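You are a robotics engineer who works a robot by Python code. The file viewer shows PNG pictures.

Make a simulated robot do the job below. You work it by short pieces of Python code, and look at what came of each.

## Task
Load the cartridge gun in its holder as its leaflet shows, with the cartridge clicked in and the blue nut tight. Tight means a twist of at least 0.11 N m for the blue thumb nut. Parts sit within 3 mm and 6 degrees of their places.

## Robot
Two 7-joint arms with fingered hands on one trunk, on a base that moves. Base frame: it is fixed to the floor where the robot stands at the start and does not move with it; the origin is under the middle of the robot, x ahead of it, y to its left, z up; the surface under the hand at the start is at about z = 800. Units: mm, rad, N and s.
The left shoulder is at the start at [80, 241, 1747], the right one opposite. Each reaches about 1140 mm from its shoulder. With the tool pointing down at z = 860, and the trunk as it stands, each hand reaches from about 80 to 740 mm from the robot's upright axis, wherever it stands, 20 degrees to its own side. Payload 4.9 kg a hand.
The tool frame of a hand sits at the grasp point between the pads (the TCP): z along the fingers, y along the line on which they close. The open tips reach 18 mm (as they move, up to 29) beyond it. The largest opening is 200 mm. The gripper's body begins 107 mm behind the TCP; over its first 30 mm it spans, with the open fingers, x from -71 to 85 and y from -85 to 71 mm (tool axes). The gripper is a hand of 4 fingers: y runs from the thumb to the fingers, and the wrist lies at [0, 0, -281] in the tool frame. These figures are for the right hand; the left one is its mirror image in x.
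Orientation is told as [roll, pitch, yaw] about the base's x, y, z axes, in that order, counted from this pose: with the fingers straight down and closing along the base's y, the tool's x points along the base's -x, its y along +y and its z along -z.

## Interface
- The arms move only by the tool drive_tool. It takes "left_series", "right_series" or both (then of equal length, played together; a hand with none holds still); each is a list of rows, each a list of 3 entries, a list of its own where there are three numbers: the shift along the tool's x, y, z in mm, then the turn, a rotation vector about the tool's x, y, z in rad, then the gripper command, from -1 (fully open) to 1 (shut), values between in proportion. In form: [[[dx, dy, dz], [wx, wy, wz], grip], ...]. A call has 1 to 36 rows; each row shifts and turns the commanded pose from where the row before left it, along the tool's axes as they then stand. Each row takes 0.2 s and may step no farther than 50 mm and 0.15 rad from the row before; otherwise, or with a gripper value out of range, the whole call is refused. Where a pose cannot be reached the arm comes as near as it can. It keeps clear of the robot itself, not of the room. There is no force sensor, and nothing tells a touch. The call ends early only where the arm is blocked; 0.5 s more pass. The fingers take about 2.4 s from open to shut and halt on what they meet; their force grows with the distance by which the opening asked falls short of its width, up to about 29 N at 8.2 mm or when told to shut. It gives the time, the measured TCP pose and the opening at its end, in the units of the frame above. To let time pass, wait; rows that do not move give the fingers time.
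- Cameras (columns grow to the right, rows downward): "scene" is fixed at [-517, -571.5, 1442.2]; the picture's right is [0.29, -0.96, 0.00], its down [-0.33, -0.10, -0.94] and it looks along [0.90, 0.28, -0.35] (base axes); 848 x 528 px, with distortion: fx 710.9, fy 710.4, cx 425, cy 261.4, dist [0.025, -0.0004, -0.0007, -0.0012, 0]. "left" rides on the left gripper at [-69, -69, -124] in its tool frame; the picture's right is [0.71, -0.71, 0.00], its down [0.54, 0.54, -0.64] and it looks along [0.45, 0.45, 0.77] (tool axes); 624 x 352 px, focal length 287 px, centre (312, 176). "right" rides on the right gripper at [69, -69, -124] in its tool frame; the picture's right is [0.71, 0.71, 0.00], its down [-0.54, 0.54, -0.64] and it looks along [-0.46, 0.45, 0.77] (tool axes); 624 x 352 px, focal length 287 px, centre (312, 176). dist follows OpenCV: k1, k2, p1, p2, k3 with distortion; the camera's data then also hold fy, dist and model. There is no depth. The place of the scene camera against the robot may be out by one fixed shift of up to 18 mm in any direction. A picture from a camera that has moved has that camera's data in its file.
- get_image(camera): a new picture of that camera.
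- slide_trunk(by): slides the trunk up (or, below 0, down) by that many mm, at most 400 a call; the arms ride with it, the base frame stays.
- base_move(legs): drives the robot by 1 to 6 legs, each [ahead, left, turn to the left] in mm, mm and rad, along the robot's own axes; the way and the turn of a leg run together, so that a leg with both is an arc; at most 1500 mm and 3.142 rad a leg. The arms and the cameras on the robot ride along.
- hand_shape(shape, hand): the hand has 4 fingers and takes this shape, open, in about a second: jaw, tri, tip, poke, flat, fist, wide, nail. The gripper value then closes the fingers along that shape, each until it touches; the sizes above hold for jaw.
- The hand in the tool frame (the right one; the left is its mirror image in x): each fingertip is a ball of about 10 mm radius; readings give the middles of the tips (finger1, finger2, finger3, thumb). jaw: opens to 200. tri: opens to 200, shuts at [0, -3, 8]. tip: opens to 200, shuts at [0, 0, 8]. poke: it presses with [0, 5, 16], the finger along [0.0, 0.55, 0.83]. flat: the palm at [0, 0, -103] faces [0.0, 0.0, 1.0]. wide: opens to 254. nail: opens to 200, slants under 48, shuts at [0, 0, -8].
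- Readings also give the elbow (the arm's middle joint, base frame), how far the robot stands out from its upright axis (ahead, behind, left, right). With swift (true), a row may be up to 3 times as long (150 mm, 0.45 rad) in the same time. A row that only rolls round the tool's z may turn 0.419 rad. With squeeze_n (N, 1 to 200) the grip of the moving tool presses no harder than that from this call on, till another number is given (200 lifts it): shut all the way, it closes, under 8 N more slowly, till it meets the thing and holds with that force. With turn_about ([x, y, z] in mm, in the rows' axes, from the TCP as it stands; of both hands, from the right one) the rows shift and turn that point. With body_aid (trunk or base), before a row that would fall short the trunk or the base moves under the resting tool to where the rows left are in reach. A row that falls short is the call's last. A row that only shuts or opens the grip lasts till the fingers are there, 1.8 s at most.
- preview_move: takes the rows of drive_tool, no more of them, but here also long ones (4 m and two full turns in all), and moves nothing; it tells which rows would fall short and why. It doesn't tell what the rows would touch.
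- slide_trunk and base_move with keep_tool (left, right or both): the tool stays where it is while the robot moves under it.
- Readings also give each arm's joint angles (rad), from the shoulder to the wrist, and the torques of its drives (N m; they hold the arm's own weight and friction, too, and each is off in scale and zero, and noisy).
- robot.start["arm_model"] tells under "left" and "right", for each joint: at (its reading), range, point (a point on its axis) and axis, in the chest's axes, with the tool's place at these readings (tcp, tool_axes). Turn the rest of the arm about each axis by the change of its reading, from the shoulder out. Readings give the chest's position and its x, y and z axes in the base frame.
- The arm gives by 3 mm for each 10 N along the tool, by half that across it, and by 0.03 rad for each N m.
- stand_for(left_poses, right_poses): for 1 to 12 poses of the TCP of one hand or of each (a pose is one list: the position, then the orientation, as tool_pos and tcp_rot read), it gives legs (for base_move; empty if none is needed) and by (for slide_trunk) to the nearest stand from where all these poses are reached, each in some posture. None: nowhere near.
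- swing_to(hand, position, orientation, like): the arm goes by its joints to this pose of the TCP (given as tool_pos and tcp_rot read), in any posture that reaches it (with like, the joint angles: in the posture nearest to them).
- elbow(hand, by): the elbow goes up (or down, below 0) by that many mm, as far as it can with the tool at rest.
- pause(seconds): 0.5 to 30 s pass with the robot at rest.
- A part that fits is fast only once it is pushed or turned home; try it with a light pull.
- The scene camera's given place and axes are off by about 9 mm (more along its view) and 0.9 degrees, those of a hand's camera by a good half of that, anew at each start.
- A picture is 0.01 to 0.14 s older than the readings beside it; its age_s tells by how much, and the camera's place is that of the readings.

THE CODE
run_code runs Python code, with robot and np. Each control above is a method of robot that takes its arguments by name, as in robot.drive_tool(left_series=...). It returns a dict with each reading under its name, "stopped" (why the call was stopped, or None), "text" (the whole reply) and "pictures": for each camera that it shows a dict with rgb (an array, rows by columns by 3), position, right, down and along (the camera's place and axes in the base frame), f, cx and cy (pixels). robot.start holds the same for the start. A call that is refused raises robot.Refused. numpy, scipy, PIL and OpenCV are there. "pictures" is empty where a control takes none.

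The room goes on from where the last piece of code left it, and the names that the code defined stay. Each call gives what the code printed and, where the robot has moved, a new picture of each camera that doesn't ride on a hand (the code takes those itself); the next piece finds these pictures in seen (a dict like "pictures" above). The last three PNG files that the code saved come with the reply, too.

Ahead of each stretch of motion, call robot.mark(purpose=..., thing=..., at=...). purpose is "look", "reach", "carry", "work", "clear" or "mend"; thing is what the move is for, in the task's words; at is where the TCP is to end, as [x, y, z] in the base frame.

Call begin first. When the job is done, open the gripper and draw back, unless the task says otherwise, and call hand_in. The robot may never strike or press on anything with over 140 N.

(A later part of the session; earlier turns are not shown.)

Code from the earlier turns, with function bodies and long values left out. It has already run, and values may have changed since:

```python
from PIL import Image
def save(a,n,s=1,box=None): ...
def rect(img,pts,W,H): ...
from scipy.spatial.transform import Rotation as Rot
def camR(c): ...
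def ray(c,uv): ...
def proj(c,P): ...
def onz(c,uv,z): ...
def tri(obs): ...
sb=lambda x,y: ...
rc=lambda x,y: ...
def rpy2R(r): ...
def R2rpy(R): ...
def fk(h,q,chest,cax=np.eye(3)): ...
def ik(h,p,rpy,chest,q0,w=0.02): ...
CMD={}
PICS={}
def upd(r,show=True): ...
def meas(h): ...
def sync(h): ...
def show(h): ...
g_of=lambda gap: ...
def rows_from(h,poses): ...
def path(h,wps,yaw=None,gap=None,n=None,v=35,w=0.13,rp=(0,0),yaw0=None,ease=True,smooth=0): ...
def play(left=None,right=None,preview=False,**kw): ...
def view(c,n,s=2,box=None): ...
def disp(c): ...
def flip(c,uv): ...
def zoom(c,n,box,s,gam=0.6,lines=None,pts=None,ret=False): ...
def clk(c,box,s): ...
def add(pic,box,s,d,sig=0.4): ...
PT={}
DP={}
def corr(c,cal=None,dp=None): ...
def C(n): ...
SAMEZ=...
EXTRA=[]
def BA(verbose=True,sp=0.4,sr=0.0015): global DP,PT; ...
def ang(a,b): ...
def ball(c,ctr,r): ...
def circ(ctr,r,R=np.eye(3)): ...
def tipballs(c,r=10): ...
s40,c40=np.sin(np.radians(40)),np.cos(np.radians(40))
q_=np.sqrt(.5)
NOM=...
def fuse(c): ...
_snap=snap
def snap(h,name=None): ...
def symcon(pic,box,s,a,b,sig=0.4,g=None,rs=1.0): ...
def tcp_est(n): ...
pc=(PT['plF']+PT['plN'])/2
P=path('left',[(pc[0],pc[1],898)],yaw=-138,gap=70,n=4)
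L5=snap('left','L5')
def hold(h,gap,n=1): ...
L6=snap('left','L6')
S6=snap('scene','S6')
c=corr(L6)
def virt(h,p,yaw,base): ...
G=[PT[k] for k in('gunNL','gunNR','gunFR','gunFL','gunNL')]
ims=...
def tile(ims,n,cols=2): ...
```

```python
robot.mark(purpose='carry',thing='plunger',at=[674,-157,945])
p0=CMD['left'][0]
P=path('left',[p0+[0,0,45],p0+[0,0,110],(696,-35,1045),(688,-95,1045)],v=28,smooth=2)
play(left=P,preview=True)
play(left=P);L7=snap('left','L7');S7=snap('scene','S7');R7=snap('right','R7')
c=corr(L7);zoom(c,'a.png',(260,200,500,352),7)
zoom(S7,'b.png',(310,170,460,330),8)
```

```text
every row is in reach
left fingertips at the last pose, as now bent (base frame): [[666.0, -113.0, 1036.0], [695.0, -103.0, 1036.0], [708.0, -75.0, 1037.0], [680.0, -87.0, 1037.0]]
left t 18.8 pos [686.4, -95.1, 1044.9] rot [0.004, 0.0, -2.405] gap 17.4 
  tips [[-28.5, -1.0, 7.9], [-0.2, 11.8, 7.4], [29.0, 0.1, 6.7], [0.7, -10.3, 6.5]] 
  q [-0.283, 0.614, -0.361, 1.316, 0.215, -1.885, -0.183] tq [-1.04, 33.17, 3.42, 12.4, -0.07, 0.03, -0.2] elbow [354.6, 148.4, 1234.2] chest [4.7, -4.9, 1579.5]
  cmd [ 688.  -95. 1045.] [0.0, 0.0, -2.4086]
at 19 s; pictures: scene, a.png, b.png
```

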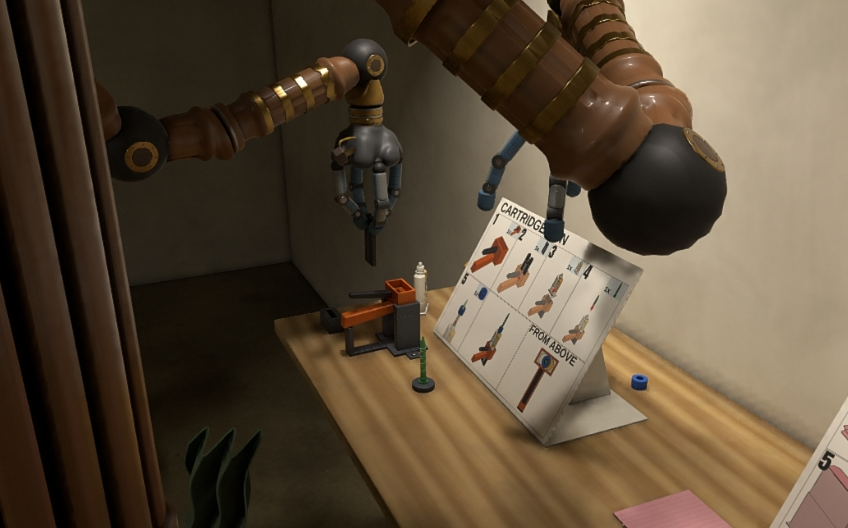

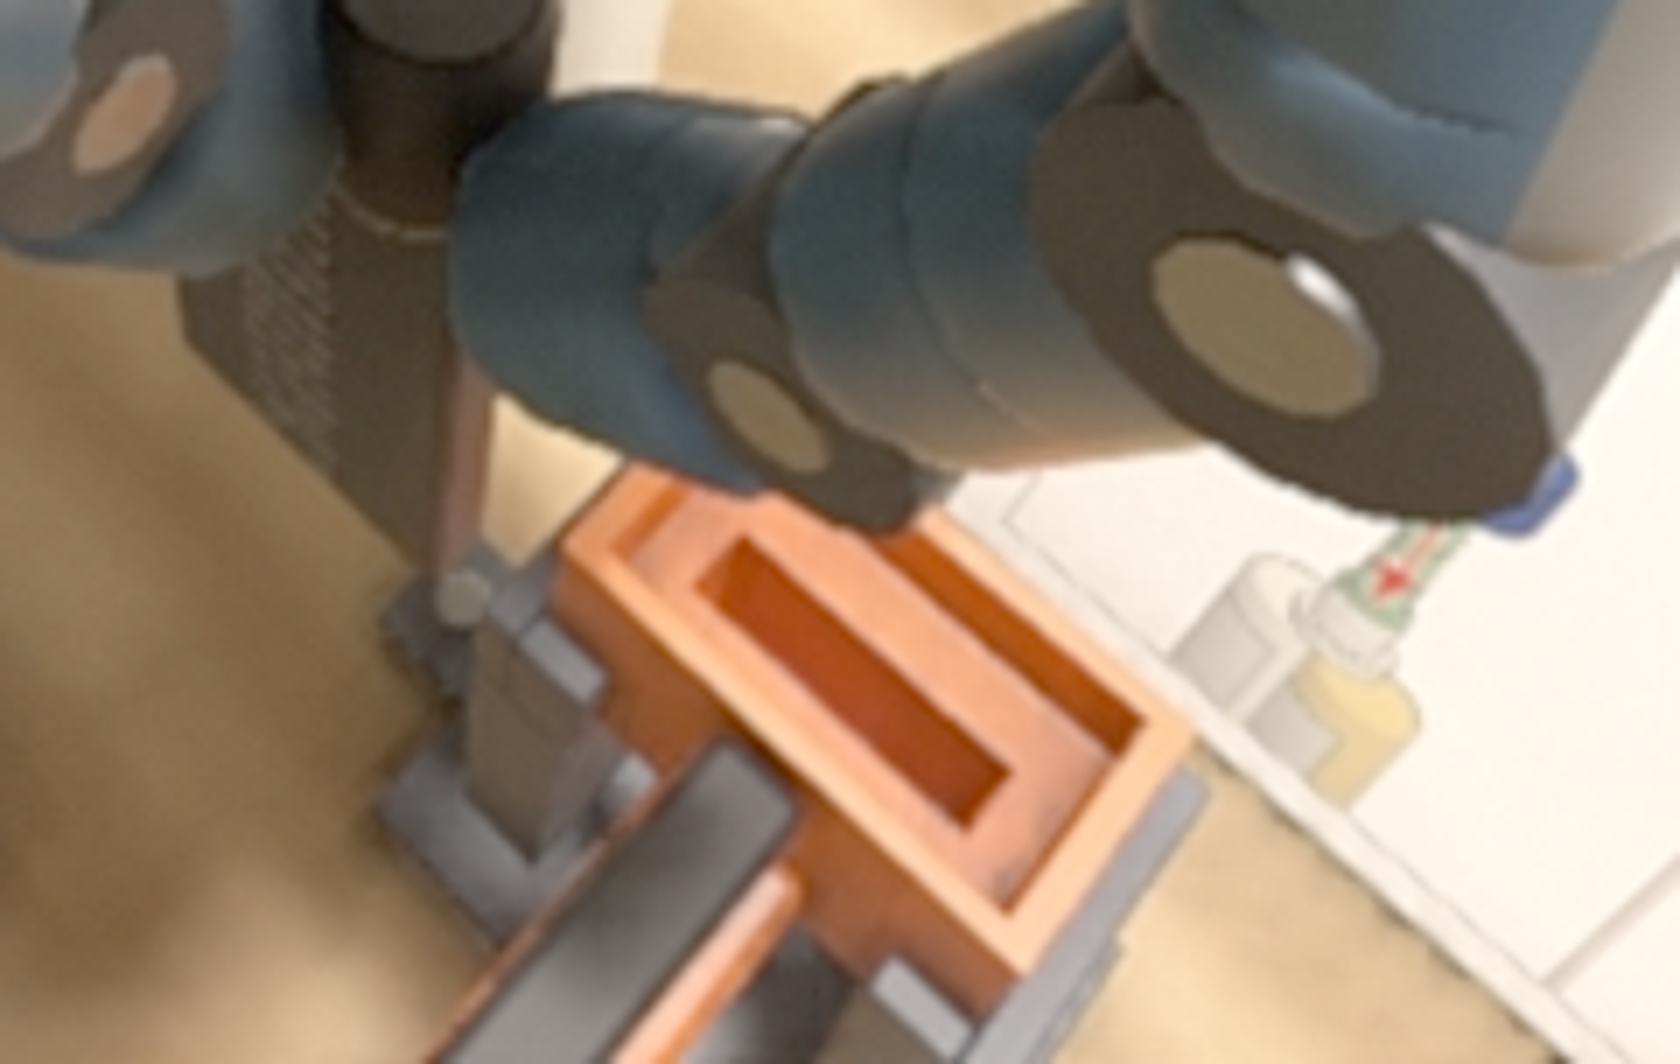

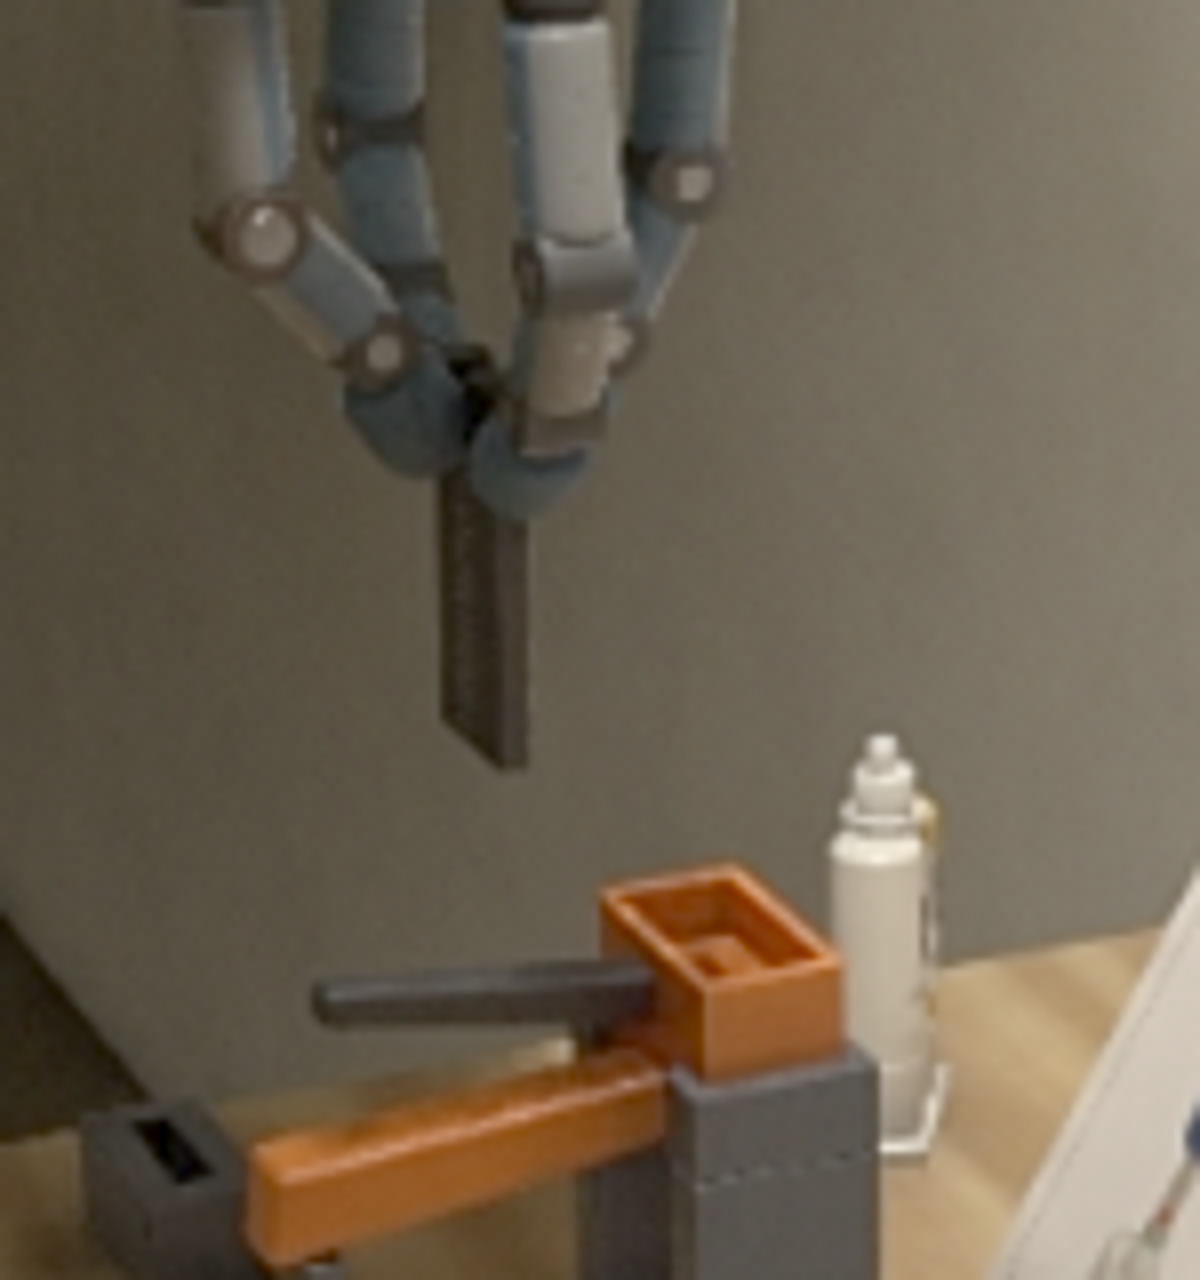

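```python
zoom(corr(L7),'a.png',(275,230,440,345),11,gam=0.9)
zoom(corr(R7),'b.png',(240,60,310,150),14,gam=0.7)
zoom(S7,'c.png',(355,245,425,310),18,gam=0.7)
```

```text
at 19 s; pictures: a.png, b.png, c.png
```

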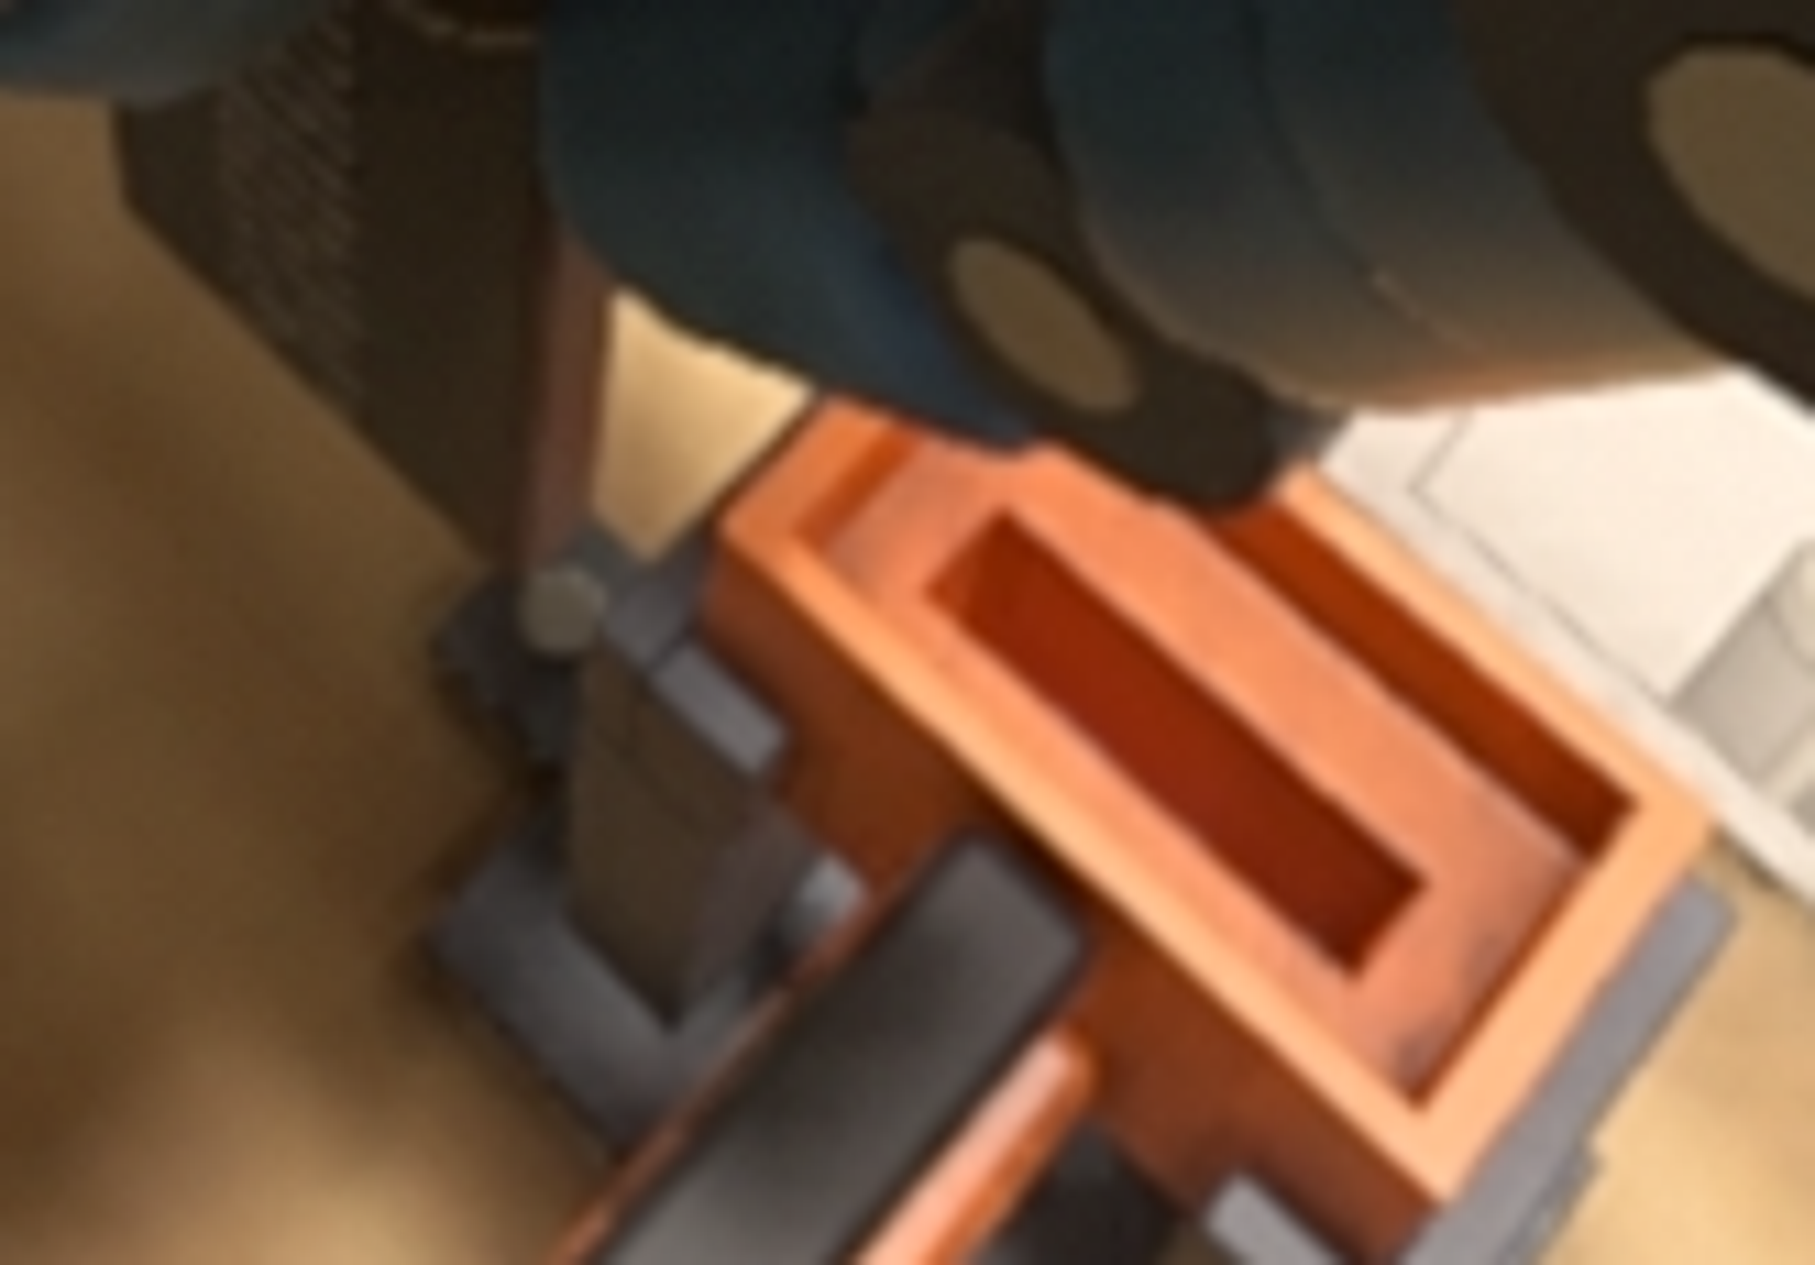

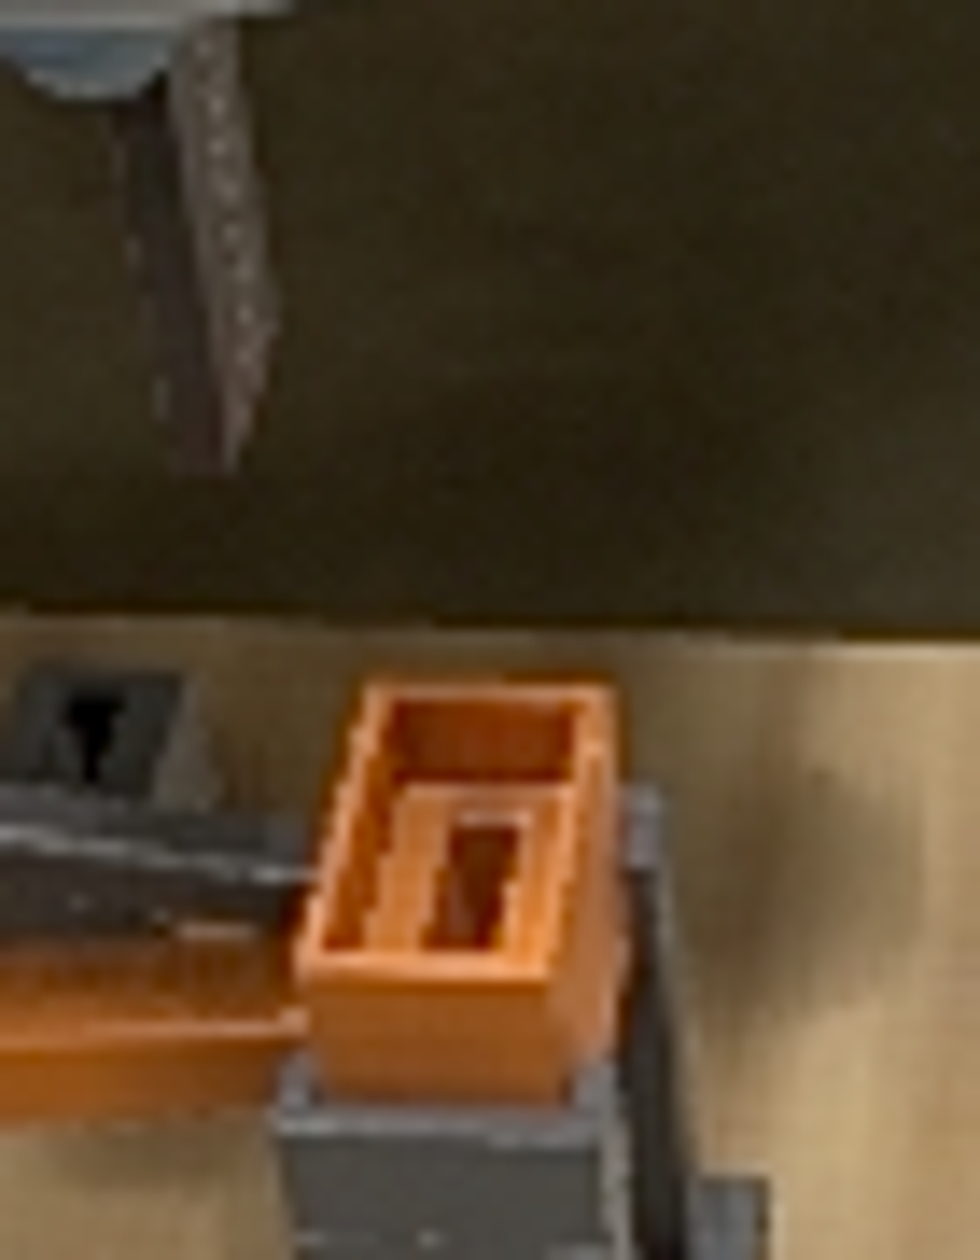

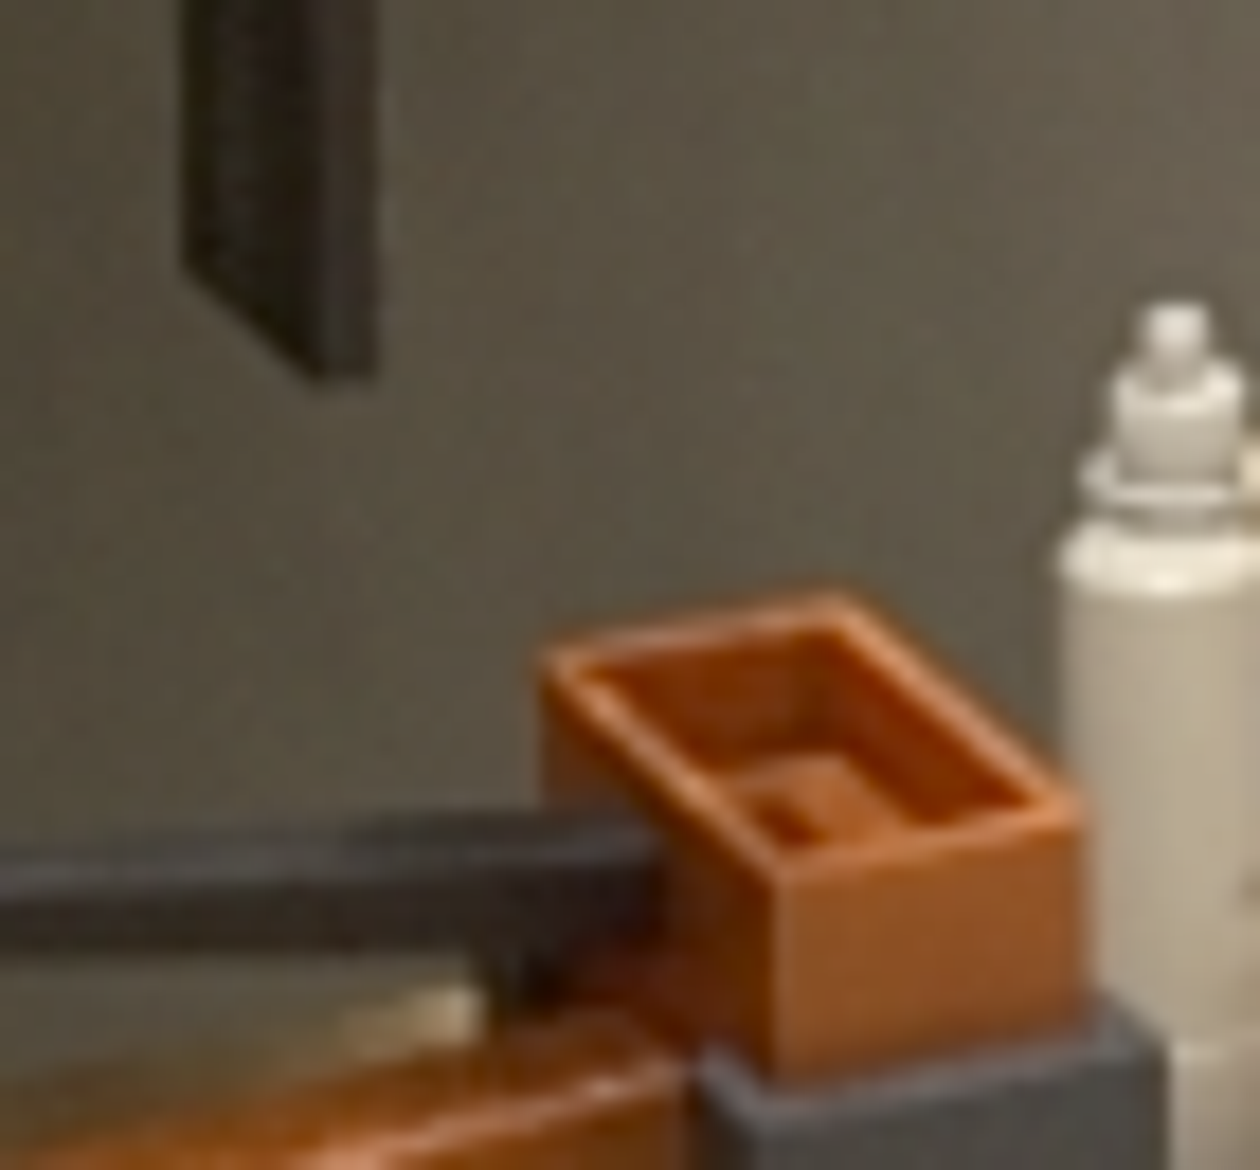

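```python
add('L7',(275,230),11,dict(gunFL=(718,525),gunNL=(1443,1208),gunNR=(1718,822),inFL=(797,532),inNL=(1420,1115),inNR=(1642,802),gsFL=(925,592),gsFR=(1007,508),gsNL=(1355,980),gsNR=(1430,882),screw2=(563,608),baseFL=(422,940),pbFL=(125,203),pbNL=(520,588),pbNR=(585,520)),0.35)
add('R7',(240,60),14,dict(gunFL=(368,680),gunFR=(612,683),gunNL=(297,975),gunNR=(548,983),inFL=(392,702),inNL=(322,950),gsFL=(452,822),gsFR=(523,823),pbNL=(172,472),pbNR=(232,472),baseFR=(770,1180)),0.45)
add('S7',(355,245),18,dict(gunFL=(535,660),gunFR=(840,590),gunNL=(780,882),gunNR=(1088,808),inFL=(580,670),inNR=(1035,800),pbFL=(182,268),pbNL=(317,390),pbNR=(378,378),carttip=(1176,312)),0.35)
SAMEZ[0]+=['inFL','inNL','inNR'];SAMEZ+=[['gsFL','gsFR','gsNL','gsNR'],['pbFL','pbNL','pbNR']]
def cen(pt,a,b):return (pt[a]+pt[b])/2
def gcon(pt,cal,dp):
    a=cen(pt,'gunFL','gunNR');b=cen(pt,'gunFR','gunNL');c=cen(pt,'inFL','inNR');d=cen(pt,'gsFL','gsNR');e=cen(pt,'gsFR','gsNL')
    return np.r_[(a-b)[:2],(a-c)[:2],(a-d)[:2],(d-e)[:2]]/0.2
EXTRA.append(gcon)
BA(verbose=['pl','gun','table','in','gs','pb'],sp=0.7,sr=0.002)
for a,b in[('gsNL','gsFL'),('gsNR','gsFR'),('gsNL','gsNR'),('gunNL','gunFL'),('inNL','inFL'),('inNL','inNR'),('pbNL','pbFL'),('pbNL','pbNR')]:print(a,b,ang(a,b))
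p,R=tcp_est('L7');print('tcp',p,R2rpy(R));pb=cen(PT,'pbFL','pbNR');print('pb',pb,pb-p,R.T@(pb-p));gs=(cen(PT,'gsFL','gsNR')+cen(PT,'gsFR','gsNL'))/2;print('slot',gs,gs-pb)
```

```text
cost 51.704291740163015 377
left [-4.76  1.16  8.18] [-0.16  0.45  0.57] sd [0.43 1.35 1.57] [0.16 0.14 0.1 ]
right [-1.64  1.15 -4.58] [-0.03  0.41 -0.09] sd [0.66 2.25 1.73] [0.19 0.17 0.18]
scene [7.02 0.27 9.44] [-0.17 -0.14  0.83] sd [3.91 4.5  5.12] [0.18 0.17 0.23]
gsFL [ 685.53 -139.89  902.34] sd [0.76 0.63 2.19]
gsFR [ 692.12 -147.7   902.34] sd [0.78 0.67 2.19]
gsNL [ 654.74 -167.72  902.35] sd [0.73 0.72 2.19]
gsNR [ 661.34 -175.3   902.35] sd [0.73 0.73 2.19]
gunFL [ 686.35 -122.08  917.76] sd [0.74 0.59 2.04]
gunFR [ 710.33 -148.53  917.82] sd [0.89 0.72 2.04]
gunNL [ 636.69 -166.32  917.73] sd [0.71 0.71 2.04]
gunNR [ 660.54 -192.89  917.77] sd [0.74 0.74 2.04]
inFL [ 685.2  -127.88  917.77] sd [0.76 0.61 2.04]
inNL [ 642.38 -165.91  917.78] sd [0.72 0.69 2.04]
inNR [ 661.87 -187.29  917.82] sd [0.76 0.77 2.04]
pbFL [698.56 -78.3  953.27] sd [0.89 0.56 2.04]
pbNL [ 669.56 -104.6   953.26] sd [0.8  0.56 2.04]
pbNR [ 673.95 -109.37  953.25] sd [0.83 0.58 2.04]
plF [709.21   9.35 899.92] sd [0.86 0.42 2.19]
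plN [690.49  -7.53 899.91] sd [0.76 0.4  2.19]
tableC [697.14 131.48 798.87] sd [0.94 1.32 3.07]
gsNL gsFL (np.float64(42.11), np.float64(41.5))
gsNR gsFR (np.float64(41.89), np.float64(41.34))
gsNL gsNR (np.float64(-48.98), np.float64(10.06))
gunNL gunFL (np.float64(41.69), np.float64(66.51))
inNL inFL (np.float64(41.61), np.float64(57.27))
inNL inNR (np.float64(-47.65), np.float64(28.93))
pbNL pbFL (np.float64(42.2), np.float64(39.15))
pbNL pbNR (np.float64(-47.38), np.float64(6.49))
tcp [ 686.46  -95.41 1044.67] [ 0.  -0.  -2.4]
pb [686.25 -93.84 953.26] [ -0.21   1.57 -91.41] [ 0.92 -1.53 91.41]
slot [ 673.43 -157.65  902.35] [-12.82 -63.81 -50.91]
at 19 s; pictures: none, as the robot has not moved
```

```python
d=gs-pb;p0=CMD['left'][0];t=p0+[d[0],d[1],0]
P=path('left',[t+[0,0,-14],t+[0,0,d[2]+6]],v=18,smooth=2)
play(left=P);L8=snap('left','L8');S8=snap('scene','S8');R8=snap('right','R8')
SL=[PT[k] for k in('gsNL','gsNR','gsFR','gsFL','gsNL')]
zoom(corr(L8),'a.png',(245,215,385,335),12,gam=0.8,lines=[SL])
zoom(corr(R8),'b.png',(245,80,310,150),14,gam=0.7)
zoom(S8,'c.png',(370,255,425,310),18,gam=0.7)
```

```text
left t 20.7 pos [674.0, -158.8, 1000.1] rot [0.004, 0.0, -2.405] gap 17.5 
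  tips [[-27.6, -0.1, 8.4], [-0.2, 11.8, 7.4], [29.0, 0.1, 6.7], [0.7, -10.3, 6.5]] 
  q [-0.391, 0.651, -0.367, 1.14, 0.222, -1.745, -0.108] tq [-1.85, 35.11, 3.03, 12.06, -0.15, -0.03, -0.11] elbow [351.5, 115.5, 1247.1] chest [4.7, -4.9, 1579.5]
  cmd [ 675.18 -158.81 1000.09] [0.0, 0.0, -2.4086]
at 21 s; pictures: scene, a.png, b.png, c.png
```

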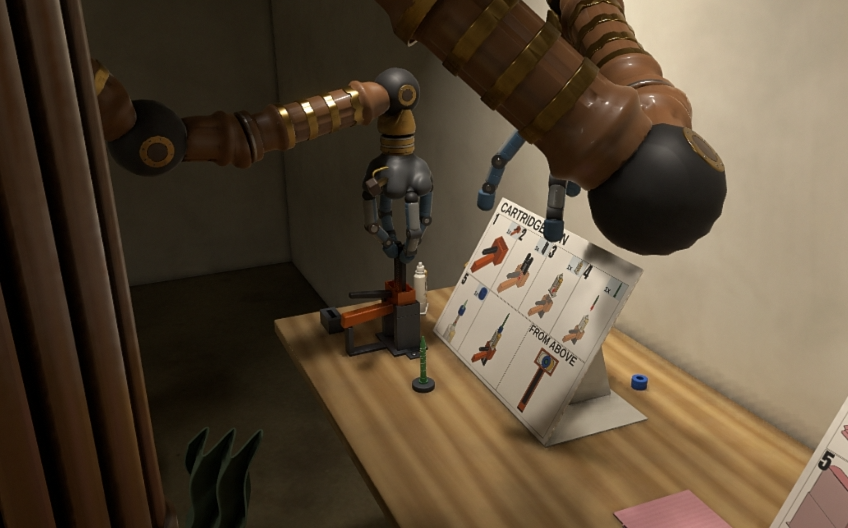

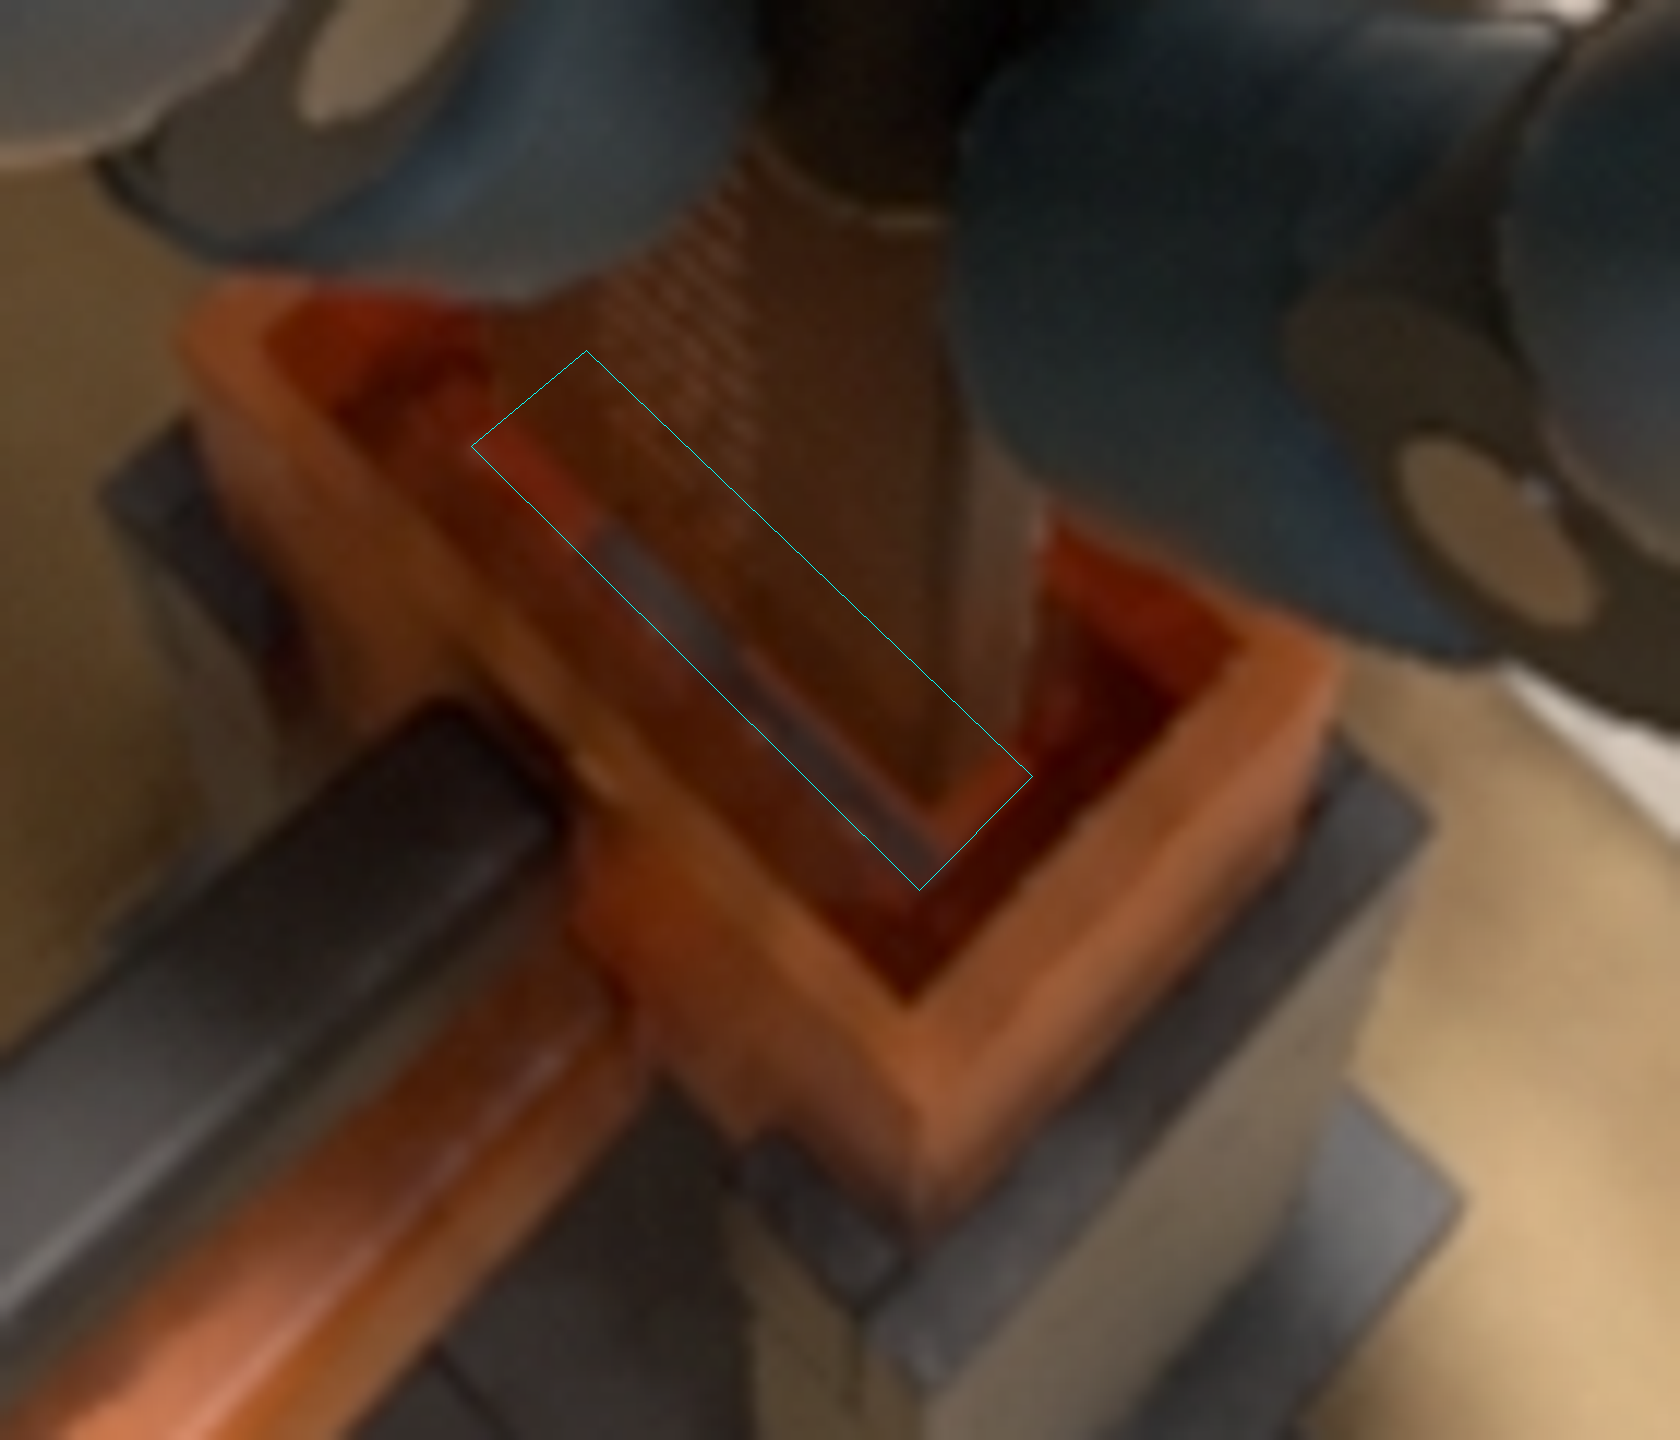

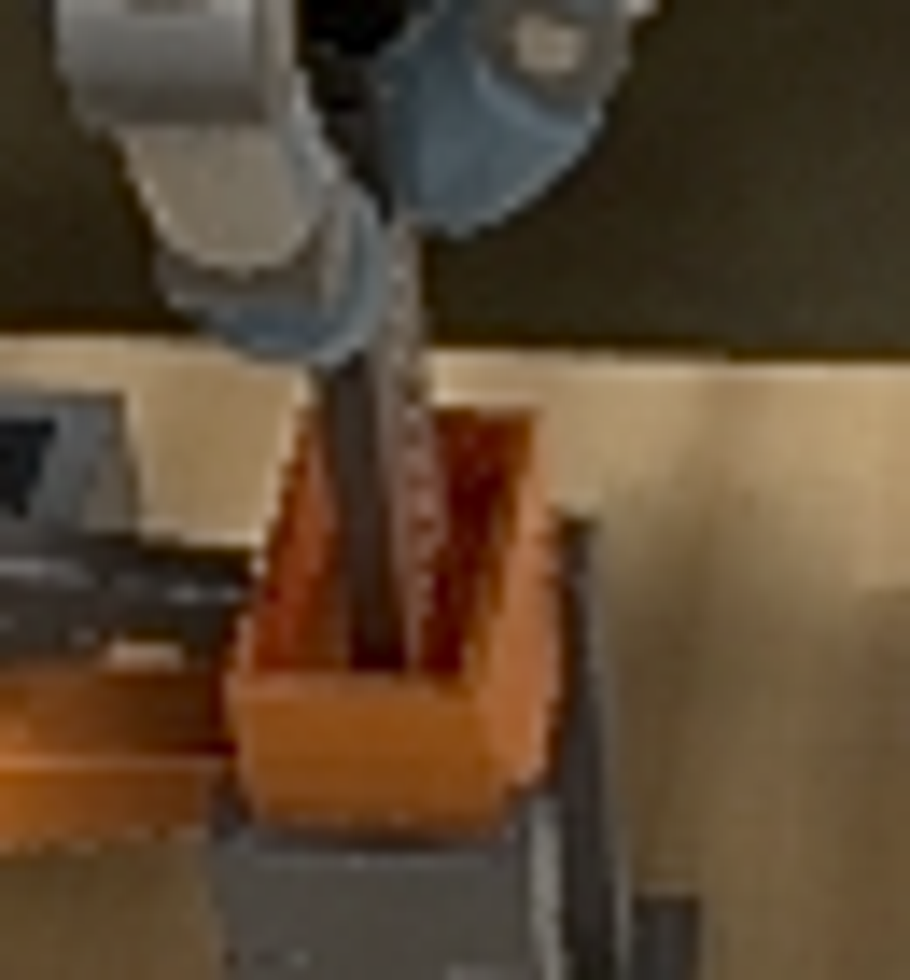

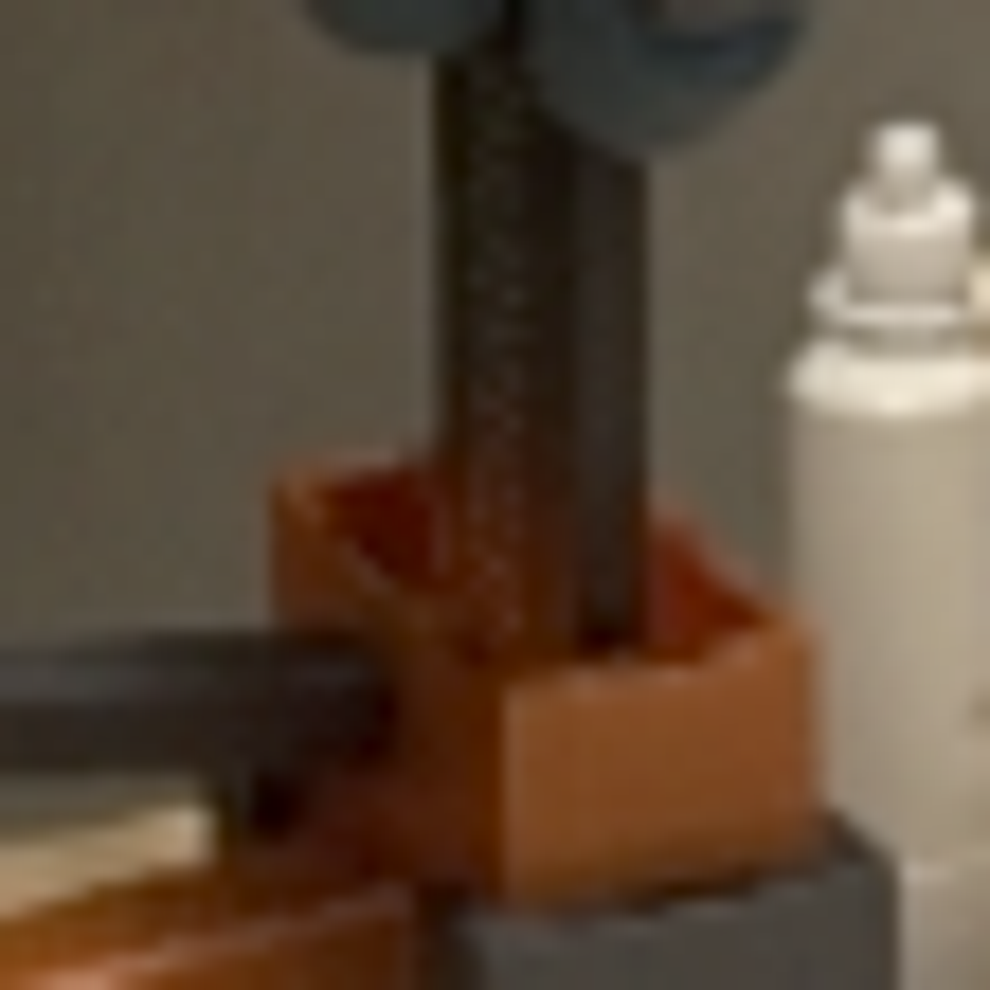

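```python
add('L8',(245,215),12,dict(gunFL=(178,340),gunNL=(915,1110),gunNR=(1343,668),inFL=(262,345),inNL=(908,1008),inNR=(1248,645),gsNL=(917,888)),0.45)
BA(verbose=['gs'],sp=0.7,sr=0.002)
gs=(cen(PT,'gsFL','gsNR')+cen(PT,'gsFR','gsNL'))/2
p7,Rr7=tcp_est('L7');p8,Rr8=tcp_est('L8');pbt=Rr7.T@(cen(PT,'pbFL','pbNR')-p7);pb8=p8+Rr8@pbt
d=gs-pb8;print('offset',d,'along/across',d@[.743,.669,0],d@[-.669,.743,0],p8)
assert np.linalg.norm(d[:2])<1.5
p0=CMD['left'][0];t=p0+[d[0],d[1],0]
P=path('left',[t+[0,0,-3],t+[0,0,-16]],n=5,ease=False)
play(left=P);L9=snap('left','L9');S9=snap('scene','S9')
zoom(corr(L9),'a.png',(245,160,385,325),9,gam=0.7,lines=[SL])
zoom(L8,'b.png',(245,160,385,325),9,gam=0.7)
```

```text
cost 55.158705707143554 397
left [-4.79  1.01  8.04] [-0.18  0.46  0.57] sd [0.42 1.32 1.55] [0.16 0.13 0.09]
right [-1.58  1.18 -4.61] [-0.03  0.39 -0.1 ] sd [0.64 2.17 1.69] [0.19 0.16 0.18]
scene [7.14 0.4  9.35] [-0.16 -0.15  0.82] sd [3.89 4.43 4.89] [0.18 0.17 0.22]
gsFL [ 685.59 -139.93  902.3 ] sd [0.73 0.53 2.11]
gsFR [ 692.26 -147.78  902.3 ] sd [0.75 0.56 2.11]
gsNL [ 654.7  -167.65  902.31] sd [0.7  0.57 2.12]
gsNR [ 661.43 -175.36  902.3 ] sd [0.7  0.6  2.12]
offset [ 0.47 -0.23 -5.9 ] along/across 0.19361600746990648 -0.4810916274374121 [ 673.26 -159.05  999.54]
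left t 22.0 pos [676.8, -161.0, 992.9] rot [0.01, 0.006, -2.406] gap 18.3 
  tips [[-28.0, -0.9, 6.8], [-0.3, 10.4, 7.7], [29.0, 0.1, 6.7], [0.1, -10.2, 6.7]] 
  q [-0.393, 0.656, -0.365, 1.112, 0.222, -1.719, -0.112] tq [-2.48, 21.38, 1.12, 4.56, 0.12, 0.11, -0.2] elbow [352.7, 109.0, 1250.1] chest [3.1, -3.7, 1580.5]
  cmd [ 675.64 -159.04  984.09] [0.0, 0.0, -2.4086]
at 22 s; pictures: scene, a.png, b.png
```

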